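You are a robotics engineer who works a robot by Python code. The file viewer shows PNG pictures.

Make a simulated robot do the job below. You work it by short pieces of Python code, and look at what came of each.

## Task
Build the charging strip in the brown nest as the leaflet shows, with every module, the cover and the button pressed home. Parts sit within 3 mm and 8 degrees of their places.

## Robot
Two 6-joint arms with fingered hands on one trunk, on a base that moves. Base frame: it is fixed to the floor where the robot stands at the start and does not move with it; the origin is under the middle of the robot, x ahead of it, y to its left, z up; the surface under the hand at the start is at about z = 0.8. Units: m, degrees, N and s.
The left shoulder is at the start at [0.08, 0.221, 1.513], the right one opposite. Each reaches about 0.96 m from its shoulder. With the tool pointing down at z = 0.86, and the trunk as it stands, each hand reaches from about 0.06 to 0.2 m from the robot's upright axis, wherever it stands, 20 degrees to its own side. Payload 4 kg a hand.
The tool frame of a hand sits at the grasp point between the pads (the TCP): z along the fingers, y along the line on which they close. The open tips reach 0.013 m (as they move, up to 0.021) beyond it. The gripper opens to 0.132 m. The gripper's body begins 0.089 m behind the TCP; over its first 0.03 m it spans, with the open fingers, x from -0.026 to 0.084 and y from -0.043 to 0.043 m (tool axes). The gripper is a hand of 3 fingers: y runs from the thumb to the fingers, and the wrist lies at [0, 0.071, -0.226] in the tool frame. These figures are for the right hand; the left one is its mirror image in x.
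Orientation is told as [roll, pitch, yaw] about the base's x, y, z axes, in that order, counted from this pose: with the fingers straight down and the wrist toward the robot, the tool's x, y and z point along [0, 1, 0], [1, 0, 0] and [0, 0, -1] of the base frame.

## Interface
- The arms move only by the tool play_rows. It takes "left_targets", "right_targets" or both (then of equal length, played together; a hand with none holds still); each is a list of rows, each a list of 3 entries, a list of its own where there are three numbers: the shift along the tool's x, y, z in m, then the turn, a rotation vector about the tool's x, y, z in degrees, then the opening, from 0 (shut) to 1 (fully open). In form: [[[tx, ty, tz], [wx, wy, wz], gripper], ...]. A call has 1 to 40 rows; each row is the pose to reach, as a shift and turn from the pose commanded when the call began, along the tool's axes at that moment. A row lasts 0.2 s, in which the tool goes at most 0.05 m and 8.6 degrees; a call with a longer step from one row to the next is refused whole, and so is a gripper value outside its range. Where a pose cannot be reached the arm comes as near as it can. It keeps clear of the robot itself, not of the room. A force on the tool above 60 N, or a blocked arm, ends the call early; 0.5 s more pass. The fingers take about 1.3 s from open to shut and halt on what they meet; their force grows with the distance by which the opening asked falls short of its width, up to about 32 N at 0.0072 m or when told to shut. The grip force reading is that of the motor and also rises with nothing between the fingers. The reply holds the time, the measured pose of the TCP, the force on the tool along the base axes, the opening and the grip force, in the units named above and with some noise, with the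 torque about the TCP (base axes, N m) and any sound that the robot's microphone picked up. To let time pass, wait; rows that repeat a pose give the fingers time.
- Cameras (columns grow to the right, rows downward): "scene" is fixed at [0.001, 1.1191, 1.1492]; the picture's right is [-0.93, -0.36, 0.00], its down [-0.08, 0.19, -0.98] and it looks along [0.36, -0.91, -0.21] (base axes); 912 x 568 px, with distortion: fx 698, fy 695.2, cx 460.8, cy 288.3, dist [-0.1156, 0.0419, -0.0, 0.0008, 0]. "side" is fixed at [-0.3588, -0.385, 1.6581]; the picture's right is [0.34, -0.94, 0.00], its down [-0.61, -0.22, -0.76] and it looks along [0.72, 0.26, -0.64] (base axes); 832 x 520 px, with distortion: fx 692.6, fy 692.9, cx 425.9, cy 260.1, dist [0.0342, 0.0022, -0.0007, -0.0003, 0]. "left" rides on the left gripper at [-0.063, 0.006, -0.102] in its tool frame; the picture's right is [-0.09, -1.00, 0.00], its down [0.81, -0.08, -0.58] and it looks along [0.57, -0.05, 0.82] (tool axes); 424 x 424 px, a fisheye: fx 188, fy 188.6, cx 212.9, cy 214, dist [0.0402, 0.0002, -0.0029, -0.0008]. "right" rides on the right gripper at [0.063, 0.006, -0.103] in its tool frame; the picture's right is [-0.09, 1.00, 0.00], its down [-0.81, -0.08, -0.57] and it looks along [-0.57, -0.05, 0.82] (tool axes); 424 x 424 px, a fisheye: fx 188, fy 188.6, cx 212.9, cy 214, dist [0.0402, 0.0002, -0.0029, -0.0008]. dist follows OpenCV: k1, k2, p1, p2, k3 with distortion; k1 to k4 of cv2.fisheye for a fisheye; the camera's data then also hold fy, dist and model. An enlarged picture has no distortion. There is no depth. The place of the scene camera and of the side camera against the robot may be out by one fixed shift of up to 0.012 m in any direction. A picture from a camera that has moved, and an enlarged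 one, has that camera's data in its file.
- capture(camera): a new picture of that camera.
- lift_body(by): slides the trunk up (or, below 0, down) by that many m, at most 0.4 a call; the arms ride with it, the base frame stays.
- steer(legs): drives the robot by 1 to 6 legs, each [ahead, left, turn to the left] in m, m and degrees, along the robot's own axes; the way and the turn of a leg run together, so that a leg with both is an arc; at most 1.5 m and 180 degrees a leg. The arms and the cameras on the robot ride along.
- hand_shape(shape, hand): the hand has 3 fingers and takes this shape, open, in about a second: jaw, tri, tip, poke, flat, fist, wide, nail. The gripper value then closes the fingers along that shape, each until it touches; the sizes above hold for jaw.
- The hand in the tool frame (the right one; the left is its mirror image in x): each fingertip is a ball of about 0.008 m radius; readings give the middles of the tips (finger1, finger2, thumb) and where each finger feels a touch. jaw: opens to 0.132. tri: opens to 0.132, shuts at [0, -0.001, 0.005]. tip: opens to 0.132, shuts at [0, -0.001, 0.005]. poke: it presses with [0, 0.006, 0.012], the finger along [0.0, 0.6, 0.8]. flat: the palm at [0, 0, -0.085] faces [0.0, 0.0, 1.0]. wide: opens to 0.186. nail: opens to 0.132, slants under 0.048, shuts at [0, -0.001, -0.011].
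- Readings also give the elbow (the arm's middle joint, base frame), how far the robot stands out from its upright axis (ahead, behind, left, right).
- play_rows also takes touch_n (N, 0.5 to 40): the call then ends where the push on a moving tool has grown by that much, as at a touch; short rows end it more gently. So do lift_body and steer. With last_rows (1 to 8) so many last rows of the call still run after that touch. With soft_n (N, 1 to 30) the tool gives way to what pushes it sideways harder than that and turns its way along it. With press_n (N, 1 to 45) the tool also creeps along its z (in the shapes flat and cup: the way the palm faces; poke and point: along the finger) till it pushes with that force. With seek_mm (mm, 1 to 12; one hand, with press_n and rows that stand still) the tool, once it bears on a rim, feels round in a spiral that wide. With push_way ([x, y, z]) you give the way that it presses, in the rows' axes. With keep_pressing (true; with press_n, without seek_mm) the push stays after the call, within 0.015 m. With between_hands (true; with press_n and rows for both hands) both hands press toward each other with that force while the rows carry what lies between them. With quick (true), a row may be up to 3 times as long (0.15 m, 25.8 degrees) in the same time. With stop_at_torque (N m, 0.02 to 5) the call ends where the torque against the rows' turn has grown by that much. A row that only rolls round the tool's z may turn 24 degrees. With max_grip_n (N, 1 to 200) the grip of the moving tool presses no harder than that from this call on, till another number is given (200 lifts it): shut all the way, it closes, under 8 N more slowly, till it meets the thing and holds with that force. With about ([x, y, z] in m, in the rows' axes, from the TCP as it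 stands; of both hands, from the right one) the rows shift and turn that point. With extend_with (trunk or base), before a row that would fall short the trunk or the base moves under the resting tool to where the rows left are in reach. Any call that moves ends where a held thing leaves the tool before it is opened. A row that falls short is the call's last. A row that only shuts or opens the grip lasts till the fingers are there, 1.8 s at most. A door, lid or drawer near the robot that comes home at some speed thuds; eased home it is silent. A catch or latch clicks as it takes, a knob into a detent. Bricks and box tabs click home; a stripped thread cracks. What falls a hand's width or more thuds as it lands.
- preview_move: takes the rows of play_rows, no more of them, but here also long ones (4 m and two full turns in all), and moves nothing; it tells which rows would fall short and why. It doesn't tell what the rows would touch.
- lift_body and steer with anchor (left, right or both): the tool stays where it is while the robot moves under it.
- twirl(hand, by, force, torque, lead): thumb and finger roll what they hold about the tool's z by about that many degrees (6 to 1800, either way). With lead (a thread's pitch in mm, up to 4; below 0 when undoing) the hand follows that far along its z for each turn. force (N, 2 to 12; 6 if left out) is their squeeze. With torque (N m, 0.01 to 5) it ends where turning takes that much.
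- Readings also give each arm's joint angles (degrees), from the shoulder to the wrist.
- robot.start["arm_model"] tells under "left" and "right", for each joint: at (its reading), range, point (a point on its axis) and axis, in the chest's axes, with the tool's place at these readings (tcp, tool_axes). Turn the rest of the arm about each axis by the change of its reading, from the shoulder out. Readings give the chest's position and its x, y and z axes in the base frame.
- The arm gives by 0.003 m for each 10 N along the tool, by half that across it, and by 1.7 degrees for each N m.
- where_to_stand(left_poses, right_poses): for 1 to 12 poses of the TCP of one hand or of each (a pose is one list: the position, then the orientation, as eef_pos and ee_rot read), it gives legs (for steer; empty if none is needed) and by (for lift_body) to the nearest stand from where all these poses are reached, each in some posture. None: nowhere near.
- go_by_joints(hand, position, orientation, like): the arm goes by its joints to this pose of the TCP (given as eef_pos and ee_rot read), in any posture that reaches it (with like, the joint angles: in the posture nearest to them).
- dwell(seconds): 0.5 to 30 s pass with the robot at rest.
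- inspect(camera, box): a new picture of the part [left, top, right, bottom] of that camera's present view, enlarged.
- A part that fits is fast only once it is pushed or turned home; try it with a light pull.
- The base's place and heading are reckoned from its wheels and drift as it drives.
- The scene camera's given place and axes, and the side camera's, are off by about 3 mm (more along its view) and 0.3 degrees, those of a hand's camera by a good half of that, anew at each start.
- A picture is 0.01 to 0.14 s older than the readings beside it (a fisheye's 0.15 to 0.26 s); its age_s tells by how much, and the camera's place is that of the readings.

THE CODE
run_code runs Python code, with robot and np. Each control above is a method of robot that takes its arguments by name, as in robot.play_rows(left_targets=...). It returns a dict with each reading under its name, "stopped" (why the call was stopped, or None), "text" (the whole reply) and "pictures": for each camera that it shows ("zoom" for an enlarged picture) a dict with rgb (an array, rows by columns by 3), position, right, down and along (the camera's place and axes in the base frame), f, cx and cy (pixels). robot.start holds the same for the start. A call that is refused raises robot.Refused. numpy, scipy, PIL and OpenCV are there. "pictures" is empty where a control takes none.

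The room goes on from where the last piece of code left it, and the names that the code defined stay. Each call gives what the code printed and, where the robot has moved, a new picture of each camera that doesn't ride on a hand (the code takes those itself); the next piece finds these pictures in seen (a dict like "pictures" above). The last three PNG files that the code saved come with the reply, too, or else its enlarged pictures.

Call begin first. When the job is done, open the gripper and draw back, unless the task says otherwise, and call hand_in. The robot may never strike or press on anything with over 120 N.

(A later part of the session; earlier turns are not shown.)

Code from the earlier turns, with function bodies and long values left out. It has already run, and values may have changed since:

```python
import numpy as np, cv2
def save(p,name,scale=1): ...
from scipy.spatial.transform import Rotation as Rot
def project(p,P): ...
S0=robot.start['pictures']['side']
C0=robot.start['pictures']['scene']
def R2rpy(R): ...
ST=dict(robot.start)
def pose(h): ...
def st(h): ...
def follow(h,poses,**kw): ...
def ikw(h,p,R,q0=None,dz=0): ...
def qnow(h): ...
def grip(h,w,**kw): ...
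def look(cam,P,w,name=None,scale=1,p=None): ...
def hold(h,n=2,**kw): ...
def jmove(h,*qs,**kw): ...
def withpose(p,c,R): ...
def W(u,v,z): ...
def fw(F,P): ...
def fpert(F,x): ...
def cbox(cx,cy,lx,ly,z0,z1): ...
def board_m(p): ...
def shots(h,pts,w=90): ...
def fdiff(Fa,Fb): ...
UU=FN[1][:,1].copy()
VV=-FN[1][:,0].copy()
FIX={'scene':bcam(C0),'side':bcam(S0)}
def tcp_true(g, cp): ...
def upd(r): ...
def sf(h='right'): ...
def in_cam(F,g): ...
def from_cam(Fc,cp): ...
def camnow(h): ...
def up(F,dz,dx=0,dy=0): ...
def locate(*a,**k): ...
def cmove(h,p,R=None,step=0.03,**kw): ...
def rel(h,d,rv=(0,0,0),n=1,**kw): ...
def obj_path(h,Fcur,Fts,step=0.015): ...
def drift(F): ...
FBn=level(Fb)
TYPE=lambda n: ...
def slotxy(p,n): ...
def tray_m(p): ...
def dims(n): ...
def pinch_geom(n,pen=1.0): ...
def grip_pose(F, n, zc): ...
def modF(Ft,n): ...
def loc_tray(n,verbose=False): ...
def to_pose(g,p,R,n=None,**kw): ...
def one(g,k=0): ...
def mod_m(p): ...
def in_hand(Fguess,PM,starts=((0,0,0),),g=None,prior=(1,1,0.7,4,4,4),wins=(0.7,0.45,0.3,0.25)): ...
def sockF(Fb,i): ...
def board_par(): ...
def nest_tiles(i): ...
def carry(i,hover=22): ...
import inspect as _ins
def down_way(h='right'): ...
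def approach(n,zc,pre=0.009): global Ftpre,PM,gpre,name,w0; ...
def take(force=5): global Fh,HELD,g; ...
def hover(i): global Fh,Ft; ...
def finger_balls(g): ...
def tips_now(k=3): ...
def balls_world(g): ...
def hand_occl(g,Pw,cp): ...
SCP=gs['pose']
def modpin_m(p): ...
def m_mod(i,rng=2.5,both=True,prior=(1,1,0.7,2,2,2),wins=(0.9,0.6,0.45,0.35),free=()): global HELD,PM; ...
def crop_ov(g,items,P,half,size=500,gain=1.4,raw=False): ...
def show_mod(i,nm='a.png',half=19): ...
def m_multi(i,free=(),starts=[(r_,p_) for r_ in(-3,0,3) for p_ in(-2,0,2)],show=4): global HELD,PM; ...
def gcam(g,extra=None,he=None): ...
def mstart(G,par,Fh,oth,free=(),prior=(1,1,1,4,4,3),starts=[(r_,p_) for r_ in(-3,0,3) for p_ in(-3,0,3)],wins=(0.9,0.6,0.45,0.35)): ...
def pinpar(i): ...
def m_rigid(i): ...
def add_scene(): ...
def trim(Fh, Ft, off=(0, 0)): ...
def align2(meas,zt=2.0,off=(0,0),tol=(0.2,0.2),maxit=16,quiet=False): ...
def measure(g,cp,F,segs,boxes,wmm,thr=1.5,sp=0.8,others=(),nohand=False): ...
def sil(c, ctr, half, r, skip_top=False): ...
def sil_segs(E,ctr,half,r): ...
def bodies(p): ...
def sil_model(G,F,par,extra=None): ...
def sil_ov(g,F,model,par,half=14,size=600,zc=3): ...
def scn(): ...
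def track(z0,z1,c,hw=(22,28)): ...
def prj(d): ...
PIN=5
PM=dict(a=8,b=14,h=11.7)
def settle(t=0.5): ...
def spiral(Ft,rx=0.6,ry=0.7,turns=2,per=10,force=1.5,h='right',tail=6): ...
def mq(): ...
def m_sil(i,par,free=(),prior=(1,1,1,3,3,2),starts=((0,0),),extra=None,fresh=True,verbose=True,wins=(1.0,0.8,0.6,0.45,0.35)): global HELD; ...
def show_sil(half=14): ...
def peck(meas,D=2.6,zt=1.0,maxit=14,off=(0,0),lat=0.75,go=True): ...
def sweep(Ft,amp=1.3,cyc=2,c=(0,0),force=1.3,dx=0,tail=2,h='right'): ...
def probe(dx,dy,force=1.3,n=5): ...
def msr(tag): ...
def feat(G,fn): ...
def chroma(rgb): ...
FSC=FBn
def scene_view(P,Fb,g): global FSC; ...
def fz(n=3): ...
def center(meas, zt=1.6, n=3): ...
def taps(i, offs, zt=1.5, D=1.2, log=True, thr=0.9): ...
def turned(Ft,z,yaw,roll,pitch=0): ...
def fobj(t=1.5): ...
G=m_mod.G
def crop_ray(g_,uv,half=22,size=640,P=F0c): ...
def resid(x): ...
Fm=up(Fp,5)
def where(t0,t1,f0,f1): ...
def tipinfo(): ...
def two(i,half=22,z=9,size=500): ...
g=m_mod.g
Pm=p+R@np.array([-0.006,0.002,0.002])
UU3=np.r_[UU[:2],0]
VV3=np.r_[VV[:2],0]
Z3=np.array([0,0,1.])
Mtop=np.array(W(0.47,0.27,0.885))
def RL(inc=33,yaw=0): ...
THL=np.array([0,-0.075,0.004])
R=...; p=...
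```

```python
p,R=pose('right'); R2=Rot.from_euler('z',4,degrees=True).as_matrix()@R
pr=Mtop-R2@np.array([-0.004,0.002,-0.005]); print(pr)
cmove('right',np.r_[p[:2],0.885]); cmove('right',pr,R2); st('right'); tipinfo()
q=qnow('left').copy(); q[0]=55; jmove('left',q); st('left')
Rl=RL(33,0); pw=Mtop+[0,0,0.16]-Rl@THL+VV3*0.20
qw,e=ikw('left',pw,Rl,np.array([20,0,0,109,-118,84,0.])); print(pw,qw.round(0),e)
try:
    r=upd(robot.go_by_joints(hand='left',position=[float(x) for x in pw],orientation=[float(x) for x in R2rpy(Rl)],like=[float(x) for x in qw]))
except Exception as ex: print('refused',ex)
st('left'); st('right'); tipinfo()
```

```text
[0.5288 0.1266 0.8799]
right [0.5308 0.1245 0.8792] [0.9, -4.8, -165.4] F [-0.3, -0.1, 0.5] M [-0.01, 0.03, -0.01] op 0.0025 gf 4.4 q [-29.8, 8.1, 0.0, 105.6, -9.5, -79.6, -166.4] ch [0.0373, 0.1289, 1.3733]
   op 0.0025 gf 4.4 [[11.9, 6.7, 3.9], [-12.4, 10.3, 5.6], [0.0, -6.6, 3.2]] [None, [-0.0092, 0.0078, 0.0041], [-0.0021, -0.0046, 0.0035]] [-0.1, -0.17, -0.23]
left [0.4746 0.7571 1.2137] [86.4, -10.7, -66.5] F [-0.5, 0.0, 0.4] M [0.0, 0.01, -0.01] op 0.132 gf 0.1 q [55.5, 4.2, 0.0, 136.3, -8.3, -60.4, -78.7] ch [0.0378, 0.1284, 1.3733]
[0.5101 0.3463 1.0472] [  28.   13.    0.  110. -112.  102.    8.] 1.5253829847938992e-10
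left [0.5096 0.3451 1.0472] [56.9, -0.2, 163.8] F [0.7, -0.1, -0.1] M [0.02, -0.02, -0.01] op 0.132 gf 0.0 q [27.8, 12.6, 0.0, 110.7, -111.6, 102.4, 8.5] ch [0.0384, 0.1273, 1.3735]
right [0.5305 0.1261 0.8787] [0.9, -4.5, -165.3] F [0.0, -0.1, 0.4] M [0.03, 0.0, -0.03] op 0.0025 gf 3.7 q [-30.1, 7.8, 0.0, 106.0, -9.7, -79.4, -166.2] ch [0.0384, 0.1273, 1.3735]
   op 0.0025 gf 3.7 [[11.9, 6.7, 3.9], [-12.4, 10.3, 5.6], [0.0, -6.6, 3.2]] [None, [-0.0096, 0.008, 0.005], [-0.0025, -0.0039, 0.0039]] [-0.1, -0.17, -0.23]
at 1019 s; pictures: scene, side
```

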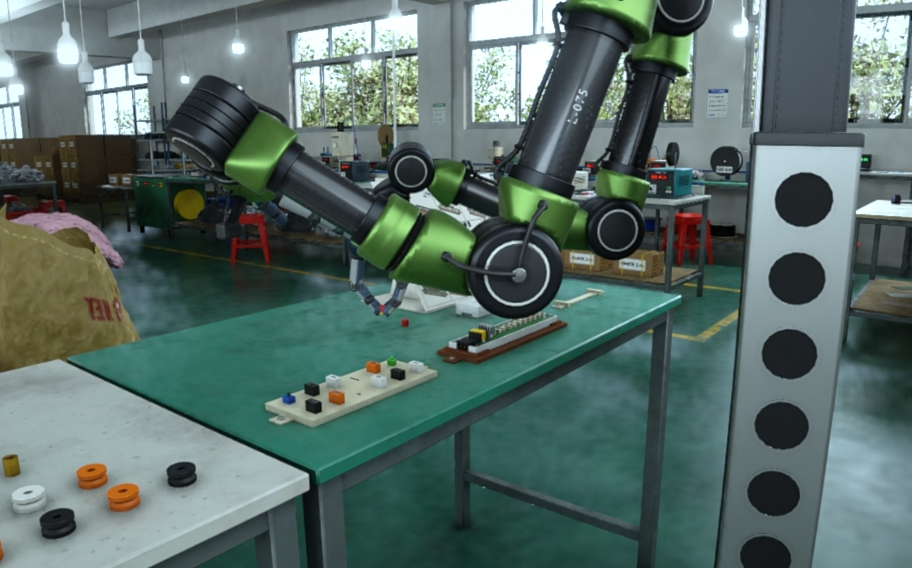

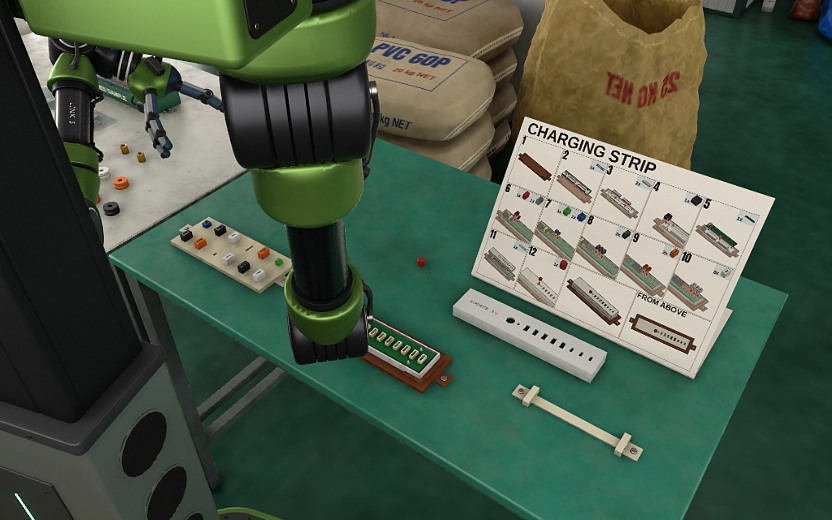

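```python
def rt(v): p,R=pose('right'); return p+R@np.array(v)*1e-3
Pb=rt([-3.5,4.5,-14.5])
cmove('left',Pb-Rl@THL-Rl[:,2]*0.09,Rl); r=cmove('left',Pb-Rl@THL-Rl[:,2]*0.03,Rl,step=0.01,touch_n=3); st('left'); settle()
def lr(nm='a.png',wl=60,wr=90):
    a=look('right',rt([-8,3,-4]),wr); b=look('left',rt([-5,3,-5]),wl)
    c=look('side',rt([-8,3,-4]),140,p=withpose(S0,*FIX['side'])); d=look('scene',rt([-8,3,-4]),152,p=withpose(C0,*SCP))
    f=lambda im:cv2.resize((255*(im/255)**0.7).astype('uint8'),(560,560),interpolation=cv2.INTER_CUBIC)
    save(np.vstack([np.hstack([f(a['rgb']),f(b['rgb'])]),np.hstack([f(c['rgb'][110:410,266:566]),f(d['rgb'][134:434,306:606])])]),nm); return a,b
a,b=lr(wl=90,wr=120)
```

```text
left [0.461  0.1776 0.9123] [56.9, -0.1, 164.0] F [0.9, -0.2, -0.4] M [0.0, 0.0, 0.02] op 0.132 gf 0.2 q [5.3, -7.7, 0.0, 110.7, -120.6, 74.7, -0.4] ch [0.0392, 0.1267, 1.3737]
at 1025 s; pictures: scene, side, a.png
```

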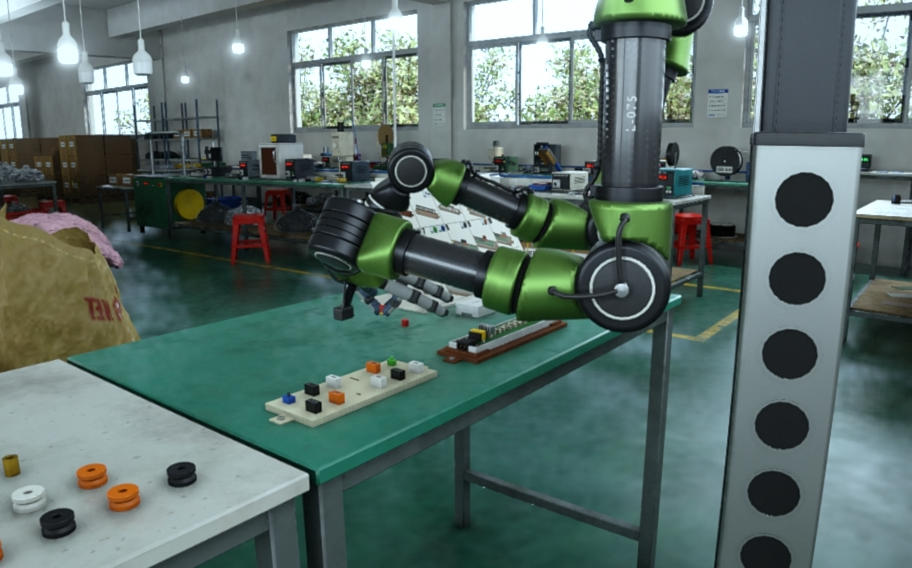

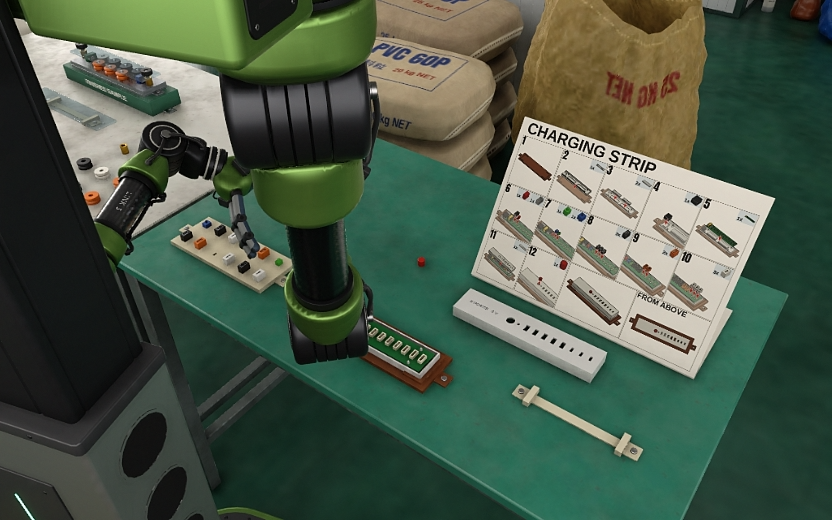

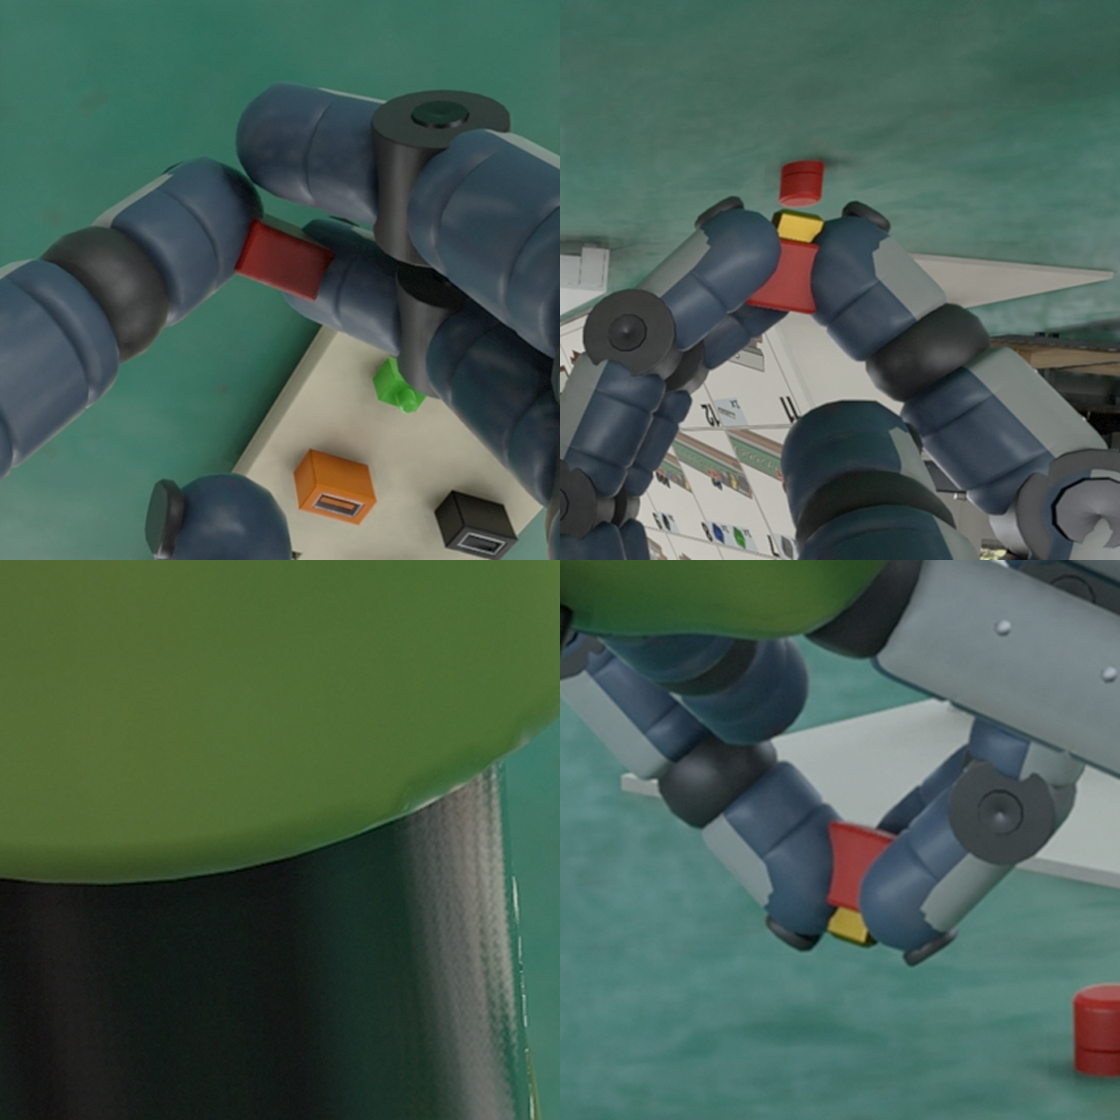

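```python
def lthumb(): p,R=pose('left'); return p+R@np.array(ST['left_fingertips'][2])
def lr(nm='a.png',wl=70,wr=90,mark=True):
    a=look('right',rt([-8,3,-6]),wr); b=look('left',rt([-5,3,-8]),wl); d=look('scene',rt([-6,3,-6]),152,p=withpose(C0,*SCP))
    a=withpose(a,*gcam(dict(h='right',f=a,tcp=pose('right'),z=[]))); d=withpose(d,*SCP); out=[]
    for t,crop in((a,None),(b,None),(d,(336,164,240))):
        im=t['rgb']; o=np.zeros(2)
        if crop: im=im[crop[1]:crop[1]+crop[2],crop[0]:crop[0]+crop[2]]; o=np.array(crop[:2])
        s=520/im.shape[0]; im=cv2.resize((255*(im/255)**0.7).astype('uint8'),(520,520),interpolation=cv2.INTER_CUBIC)
        if mark:
            pr,Rr=pose('right')
            for P,col in[(lthumb(),(255,255,0))]+[(pr+Rr@np.array(x),(0,255,255)) for x in ST['right_fingertips'][1:]]:
                uv=(project(t,P[None])[0]-o+0.5)*s; cv2.circle(im,(int(uv[0]),int(uv[1])),int(s*t['f']*0.0083/np.linalg.norm(P-t['position'])),col,1)
        out.append(im)
    save(np.hstack(out),nm)
Pb=rt([-4,3.5,-19]); r=cmove('left',Pb-Rl@THL,Rl,step=0.005,touch_n=1.5); settle(); sf('left'); tipinfo(); lr()
```

```text
pos [0.4592 0.1518 0.8997] F [-0.3, -0.1, -0.1] M [-0.04, 0.01, 0.0] op 0.132 gf 0.0 touch None
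   op 0.0025 gf 4.0 [[11.9, 6.7, 3.9], [-12.4, 10.3, 5.6], [0.0, -6.6, 3.2]] [None, [-0.0104, 0.0079, 0.0052], [-0.0026, -0.0039, 0.0043]] [-0.08, 0.0, 0.19]
at 1028 s; pictures: scene, side, a.png
```

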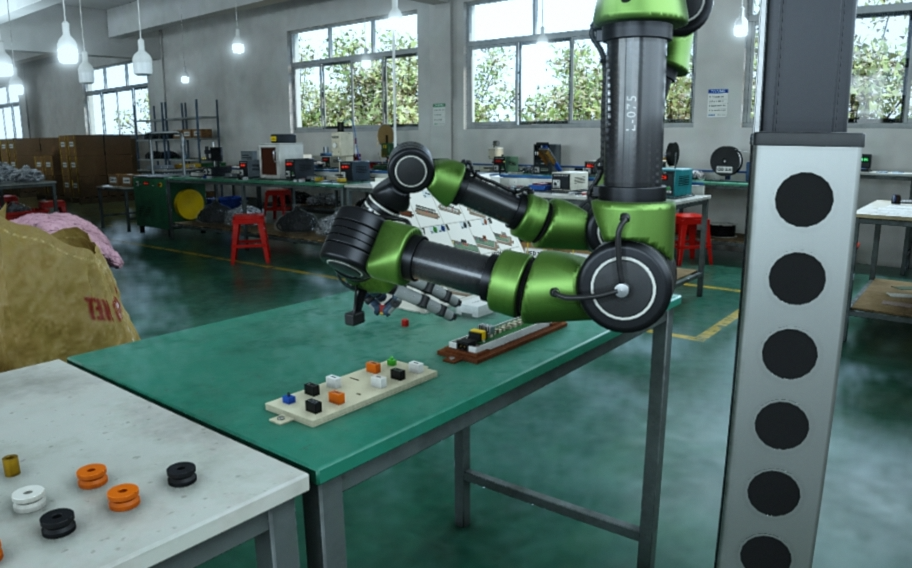

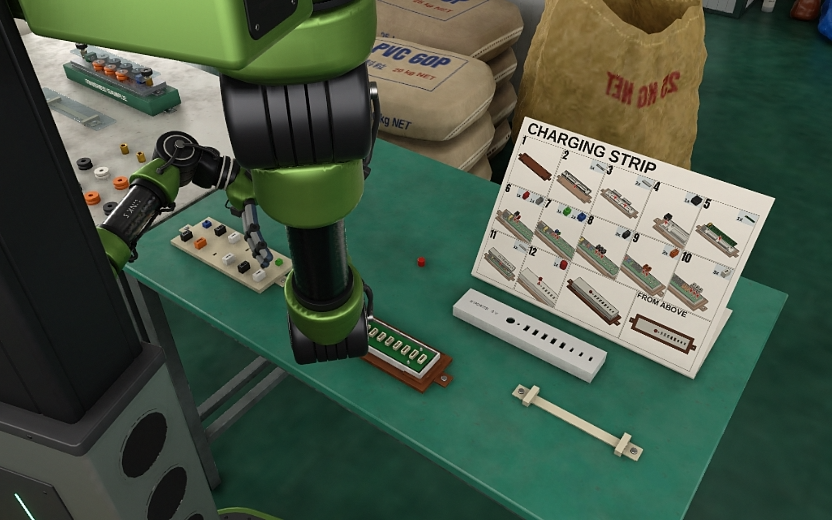

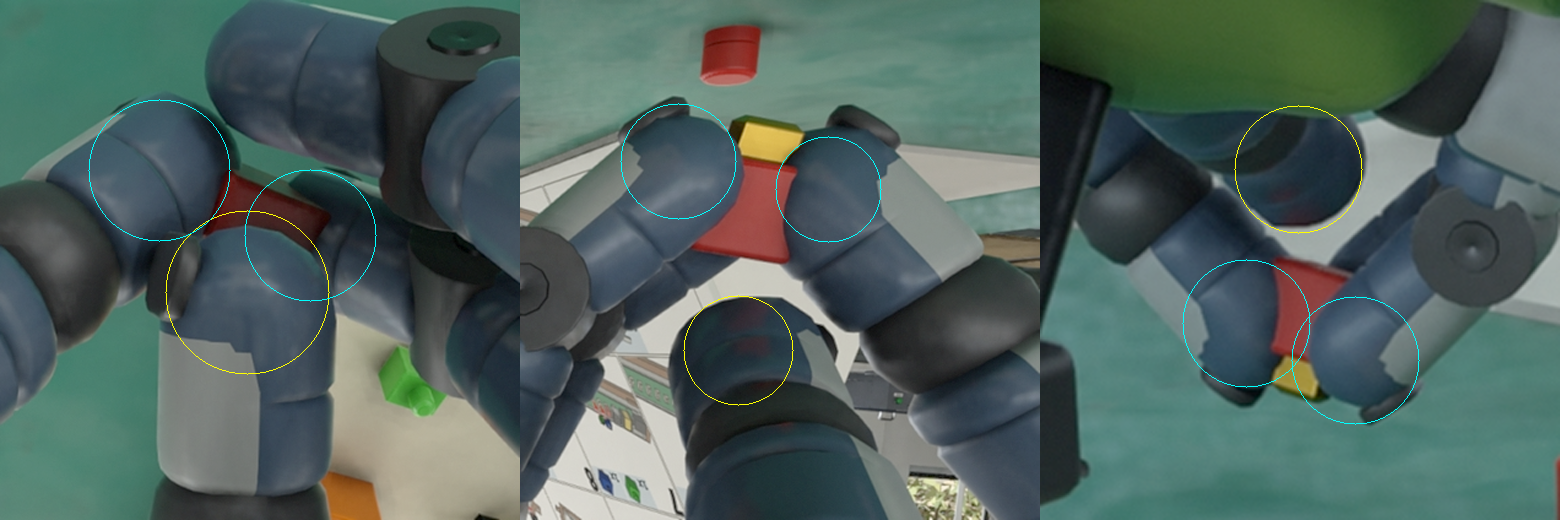

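```python
XX=-VV3
rel('left',XX*0.0025); r=rel('left',[0,0,-0.008],n=8,touch_n=1.2); settle(); sf('left'); print(ST['left_mean force']); tipinfo(); lr()
```

```text
STOPPED: stopped in row 8 (left hand): the force on the tool changed by as much as was asked (hand on the other arm); the commanded pose now lies on the row's line, as f
  pos [0.4586 0.1501 0.8947] F [-0.5, -0.4, 0.8] M [-0.02, -0.03, 0.01] op 0.132 gf 0.1 touch [None, None, [-0.0054, -0.0845, 0.0063]]
[-0.52, 0.05, 0.82]
   op 0.0025 gf 4.3 [[11.9, 6.7, 3.9], [-12.4, 10.3, 5.6], [0.2, -8.8, 3.4]] [None, [-0.0104, 0.0082, 0.0053], [-0.0024, -0.0042, 0.001]] [0.36, -0.05, -0.49]
at 1031 s; pictures: scene, side, a.png
```

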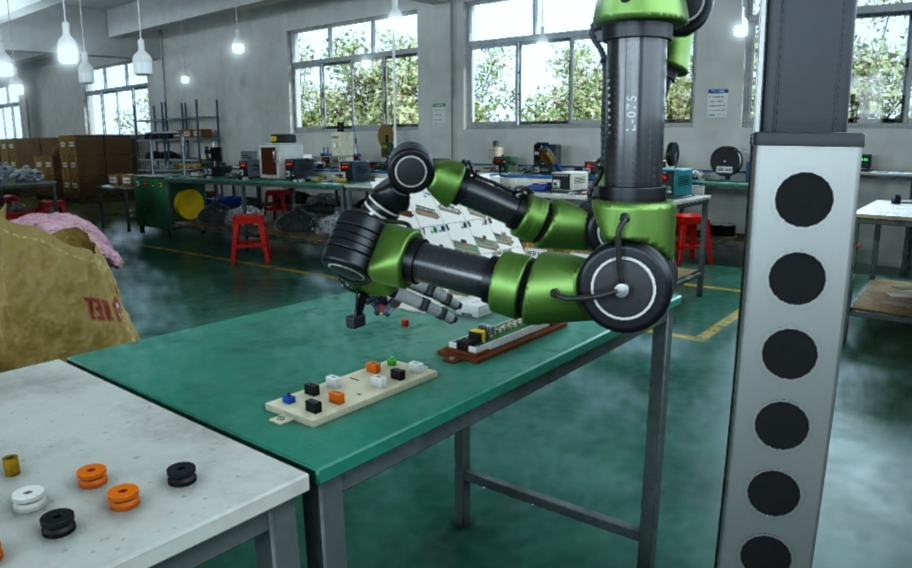

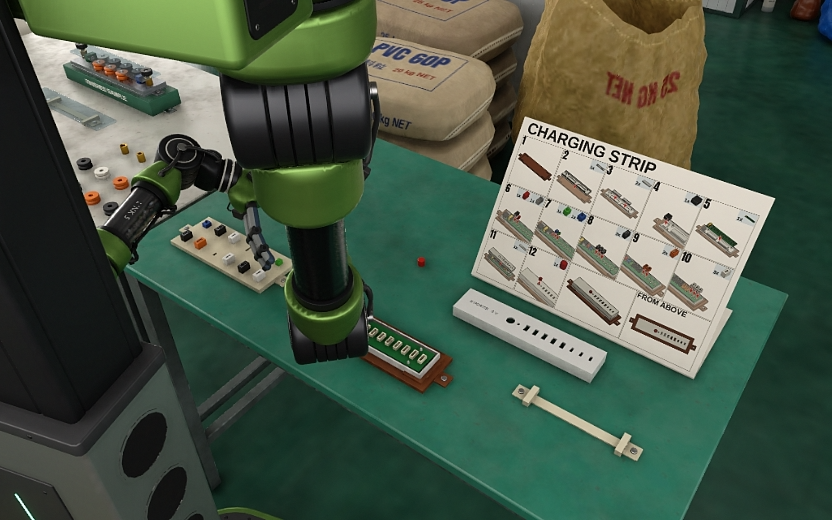

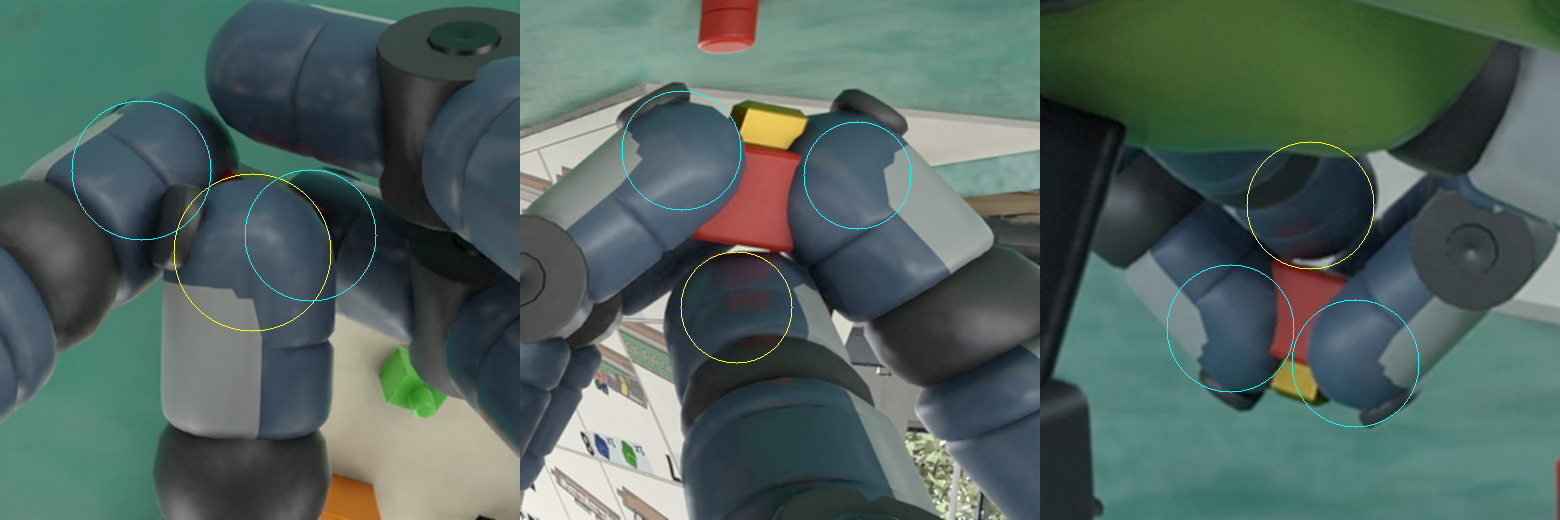

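```python
rel('left',-UU3*0.0025); settle(); print(ST['left_mean force'],ST.get('left_touch'))
r=rel('left',XX*-0.001+np.array([0,0,-0.0035]),n=4); settle(); sf('left'); print(ST['left_mean force']); tipinfo(); lr(mark=False)
```

```text
[-0.06, -0.34, 0.04] None
  pos [0.4553 0.152  0.8916] F [0.4, -1.4, 1.1] M [-0.06, -0.11, -0.02] op 0.132 gf 0.2 touch [None, None, [-0.0069, -0.0796, 0.0065]]
[0.17, -0.75, 1.78]
   op 0.0006 gf 4.0 [[11.9, 6.7, 3.9], [-11.7, 9.2, 5.0], [-0.2, -8.0, 3.7]] [None, [-0.0108, 0.0078, 0.0053], [-0.0024, -0.0039, 0.0029]] [-0.11, 1.07, -2.16]
at 1035 s; pictures: scene, side, a.png
```

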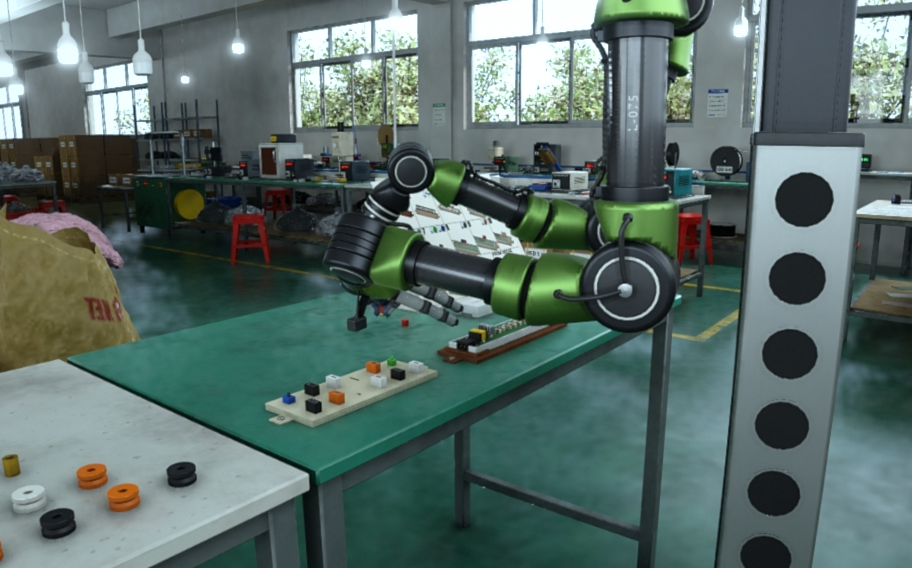

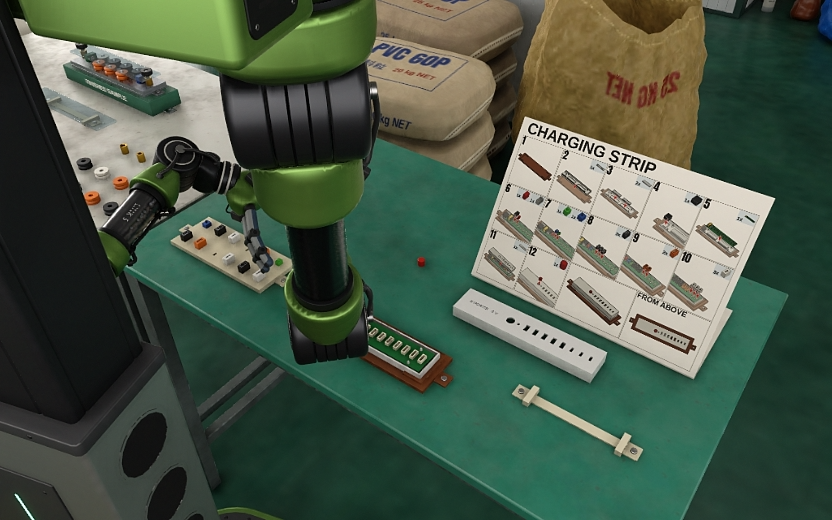

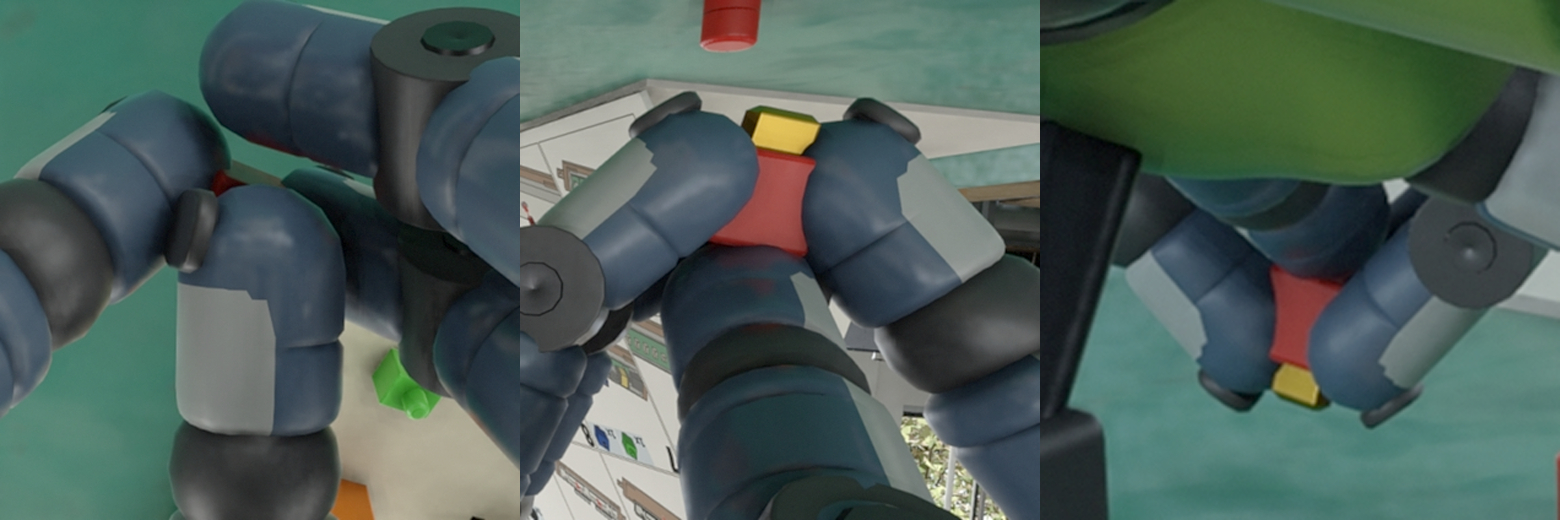

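```python
rel('left',[0,0,0.006],n=3); cmove('left',pose('left')[0]-Rl[:,2]*0.04+[0,0,0.004],Rl,step=0.01); settle(); tipinfo()
lr(wl=36,wr=71,mark=False); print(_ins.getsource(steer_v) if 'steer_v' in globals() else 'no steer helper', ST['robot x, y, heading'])
```

```text
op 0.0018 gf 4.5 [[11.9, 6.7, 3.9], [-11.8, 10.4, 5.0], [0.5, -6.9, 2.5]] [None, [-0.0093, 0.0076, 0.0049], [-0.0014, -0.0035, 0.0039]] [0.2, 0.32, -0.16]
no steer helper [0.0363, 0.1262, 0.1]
at 1038 s; pictures: scene, side, a.png
```

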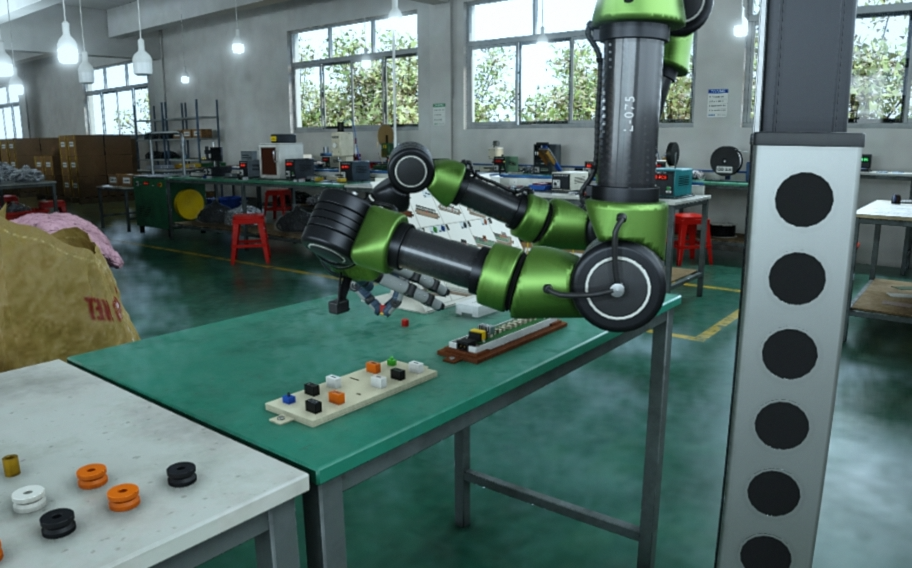

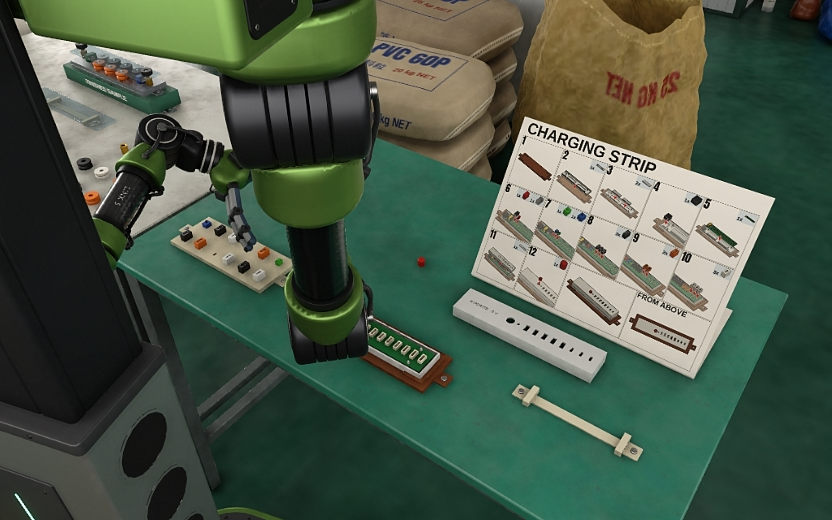

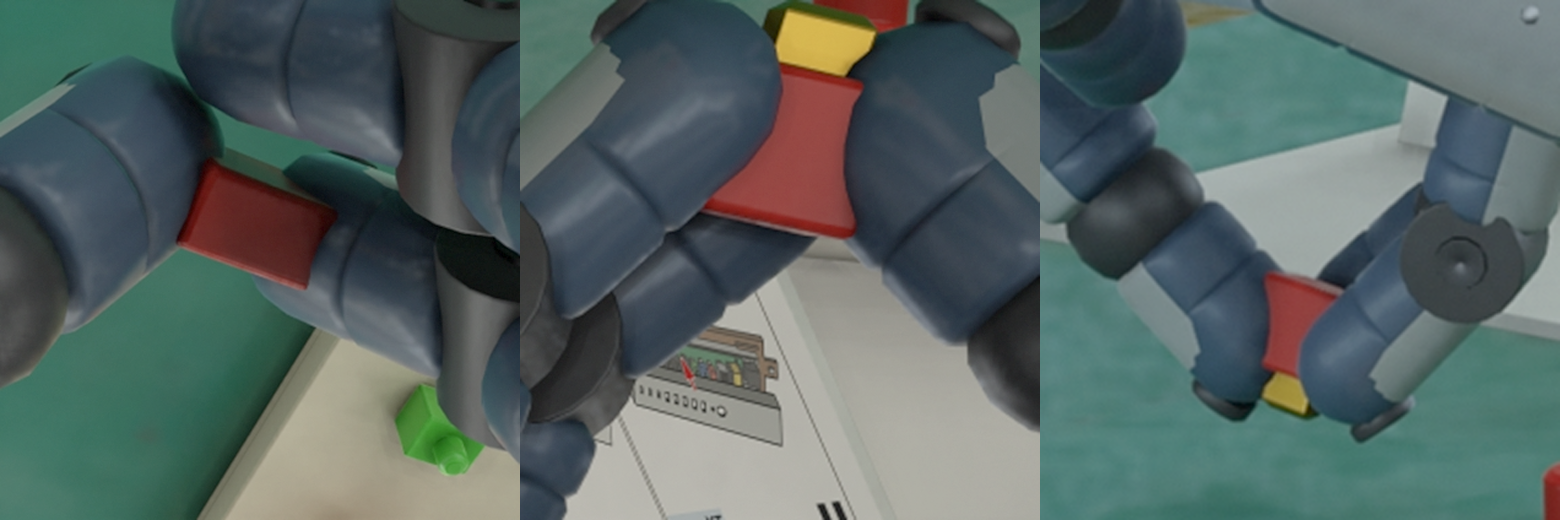

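```python
cmove('left',pose('left')[0]+VV3*0.10+[0,0,0.04],Rl); cmove('left',pw,Rl)
q=qnow('left').copy(); q[0]=85; q[1]=15; jmove('left',q); st('left')
SB=0.13
def base_to(s):
    global SB
    x,y,th=ST['robot x, y, heading']; tgt=np.array([0.0363,0.1262])+np.array(VV[:2])*(s-0.13); d=tgt-[x,y]; c,s_=np.cos(np.radians(th)),np.sin(np.radians(th))
    r=upd(robot.steer(legs=[[float(c*d[0]+s_*d[1]),float(-s_*d[0]+c*d[1]),0.0]])); SB=s; print('base',ST['robot x, y, heading']); return r
base_to(0.05); st('right'); tipinfo()
```

```text
left [0.3325 0.6879 1.0604] [55.7, 1.9, -138.7] F [-0.3, -0.2, 0.0] M [-0.02, 0.02, 0.02] op 0.132 gf 0.0 q [85.3, 14.5, 0.0, 110.9, -111.1, 102.1, 8.3] ch [0.0371, 0.1283, 1.3726]
base [0.0152, 0.0521, -0.3]
right [0.5093 0.0478 0.8794] [1.1, -4.4, -165.5] F [0.6, -0.2, -0.6] M [-0.04, 0.0, -0.03] op 0.0024 gf 3.9 q [-29.9, 7.9, 0.0, 105.8, -9.6, -79.3, -166.3] ch [0.0159, 0.0529, 1.3727]
   op 0.0024 gf 3.9 [[11.9, 6.7, 3.9], [-11.9, 10.6, 5.3], [0.5, -6.9, 2.5]] [None, [-0.0092, 0.008, 0.0049], [-0.0024, -0.0036, 0.0037]] [0.2, 0.32, -0.16]
at 1046 s; pictures: scene, side
```

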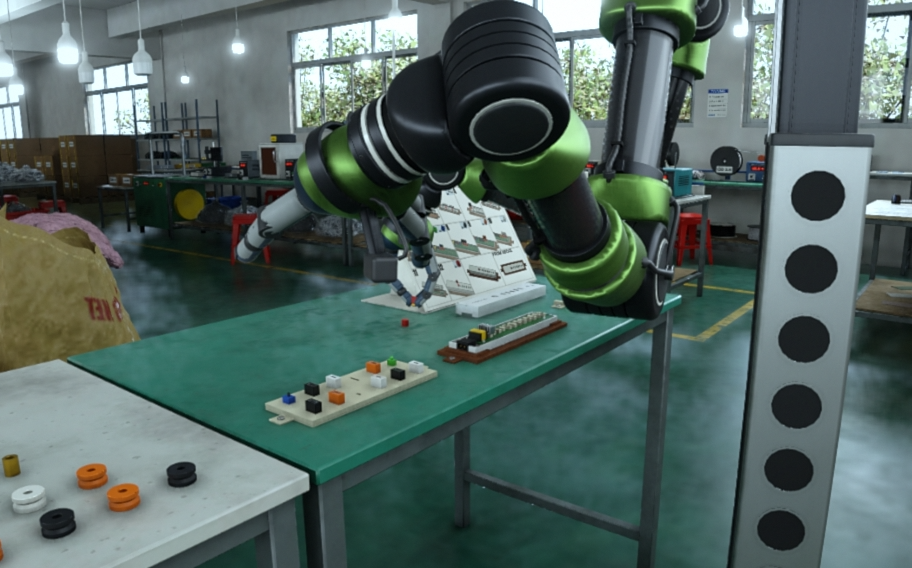

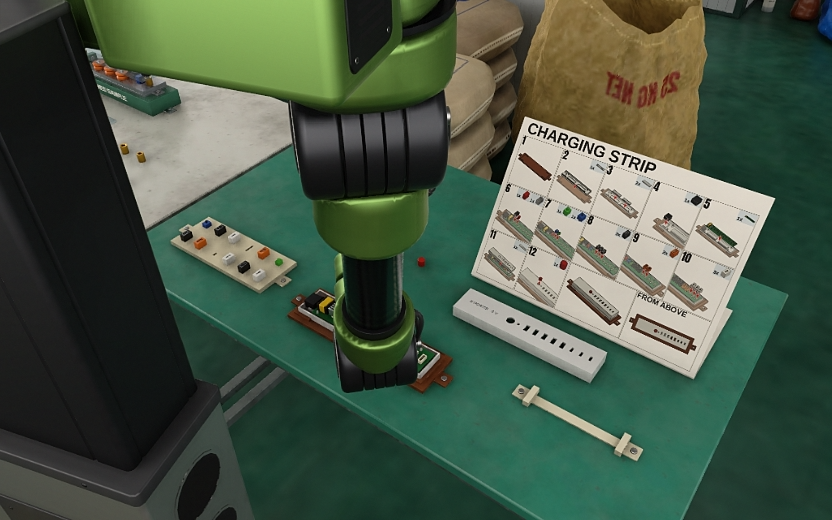

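```python
HELD=in_cam(fpert(Fm,[0,-1.3,0,0,0,0]),G[0])
Fh=up(from_cam(HELD,camnow('right')),-PIN); Ft2=sockF(FBn,2)
P=obj_path('right',Fh,[up(Ft2,50),up(Ft2,26)],step=0.025); print(ikw('right',*P[-1],qnow('right')))
follow('right',P); st('right')
def m_rigid(i,rng=2.5):
    settle(0.5); Fh=from_cam(HELD,camnow('right'))
    g=shots('right',[fw(Fh,[0,0,PM['h']/2])],71); g['z']+=shots('right',nest_tiles(i),100)['z']; g['tips']=tips_now()
    Fh=from_cam(HELD,gcam(g))
    Fb,_=locate('right',FBc,board_m,board_par(),None,g=g,rng=rng,others=[(Fh,[cbox(0,0,PM['a'],PM['b'],-PIN,PM['h']+5)])],prior=(2,2,2,.25,.25,.5),verbose=False)
    if g['inf']['inl']<0.65: print('   weak board fit %.2f'%g['inf']['inl'])
    m_mod.g=g; m_mod.Fb=Fb; m_mod.Fh=Fh; m_mod.G=[one(g)]
    return up(Fh,-PIN),sockF(Fb,i)
FBc=FBn
Fh,Ft=m_rigid(2,5); print('board',fdiff(FBn,m_mod.Fb).round(2),m_mod.g['inf']['inl']); FBc=m_mod.Fb
add_scene(); print(fdiff(Ft,Fh).round(2),fdiff(FBn,FSC).round(2)); show_mod(1,half=16)
```

```text
max q6 99.18226166846571
(array([ -41.7142,   -2.8882,    0.    ,  115.8575,  -22.5006,  -95.3675, -163.4348]), np.float64(2.6487670327990844e-09))
right [0.375  0.004  0.8663] [14.9, -15.4, -168.0] F [0.2, -0.4, 0.2] M [0.01, 0.0, 0.02] op 0.0024 gf 4.0 q [-41.7, -3.4, 0.0, 116.4, -22.4, -95.4, -163.4] ch [0.0148, 0.0519, 1.3729]
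board [-0.08 -1.55  0.67  0.01  0.14 -0.09] 0.8764705882352941
[ 1.1   1.1  25.59 -0.2  -0.08  0.03] [-0.48 -1.54  0.    0.    0.    0.02]
at 1049 s; pictures: scene, side, a.png
```

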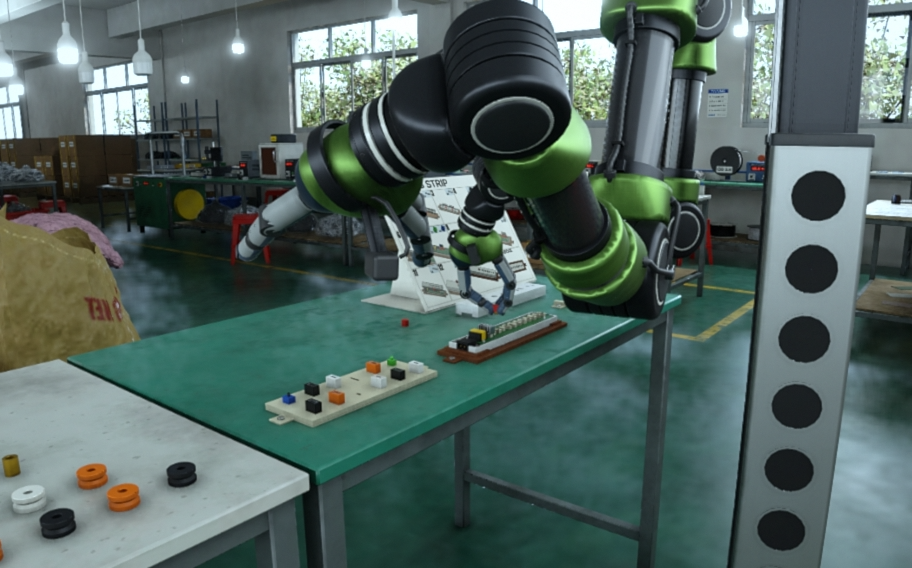

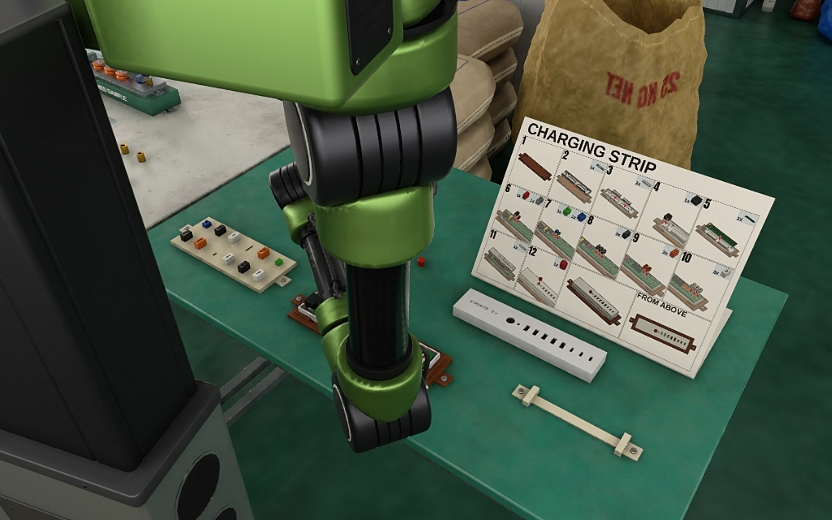

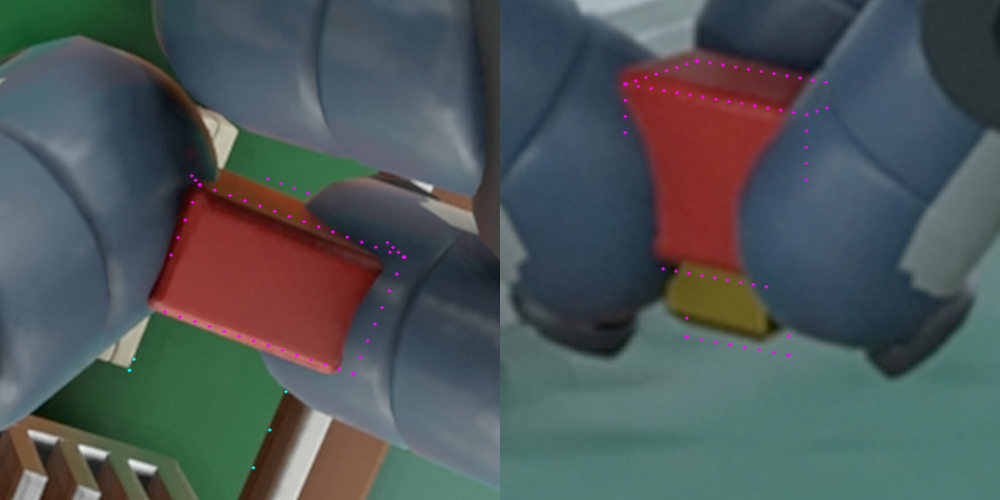

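```python
Pc=fw(m_mod.Fh,[0,0,4]); Gk=list(m_mod.G); Fk=m_mod.Fh; Ftk=Ft
def grid(im,step=50):
    im=im.copy()
    for x in range(0,im.shape[1],step):
        for y in range(0,im.shape[0],step): cv2.circle(im,(x,y),1,(255,255,255),-1)
    return im
save(grid(crop_ov(Gk[0],[],Pc,12,900,raw=True)),'a.png'); save(grid(crop_ov(Gk[1],[],Pc,12,900,raw=True)),'b.png')
```

```text
at 1049 s; pictures: a.png, b.png
```

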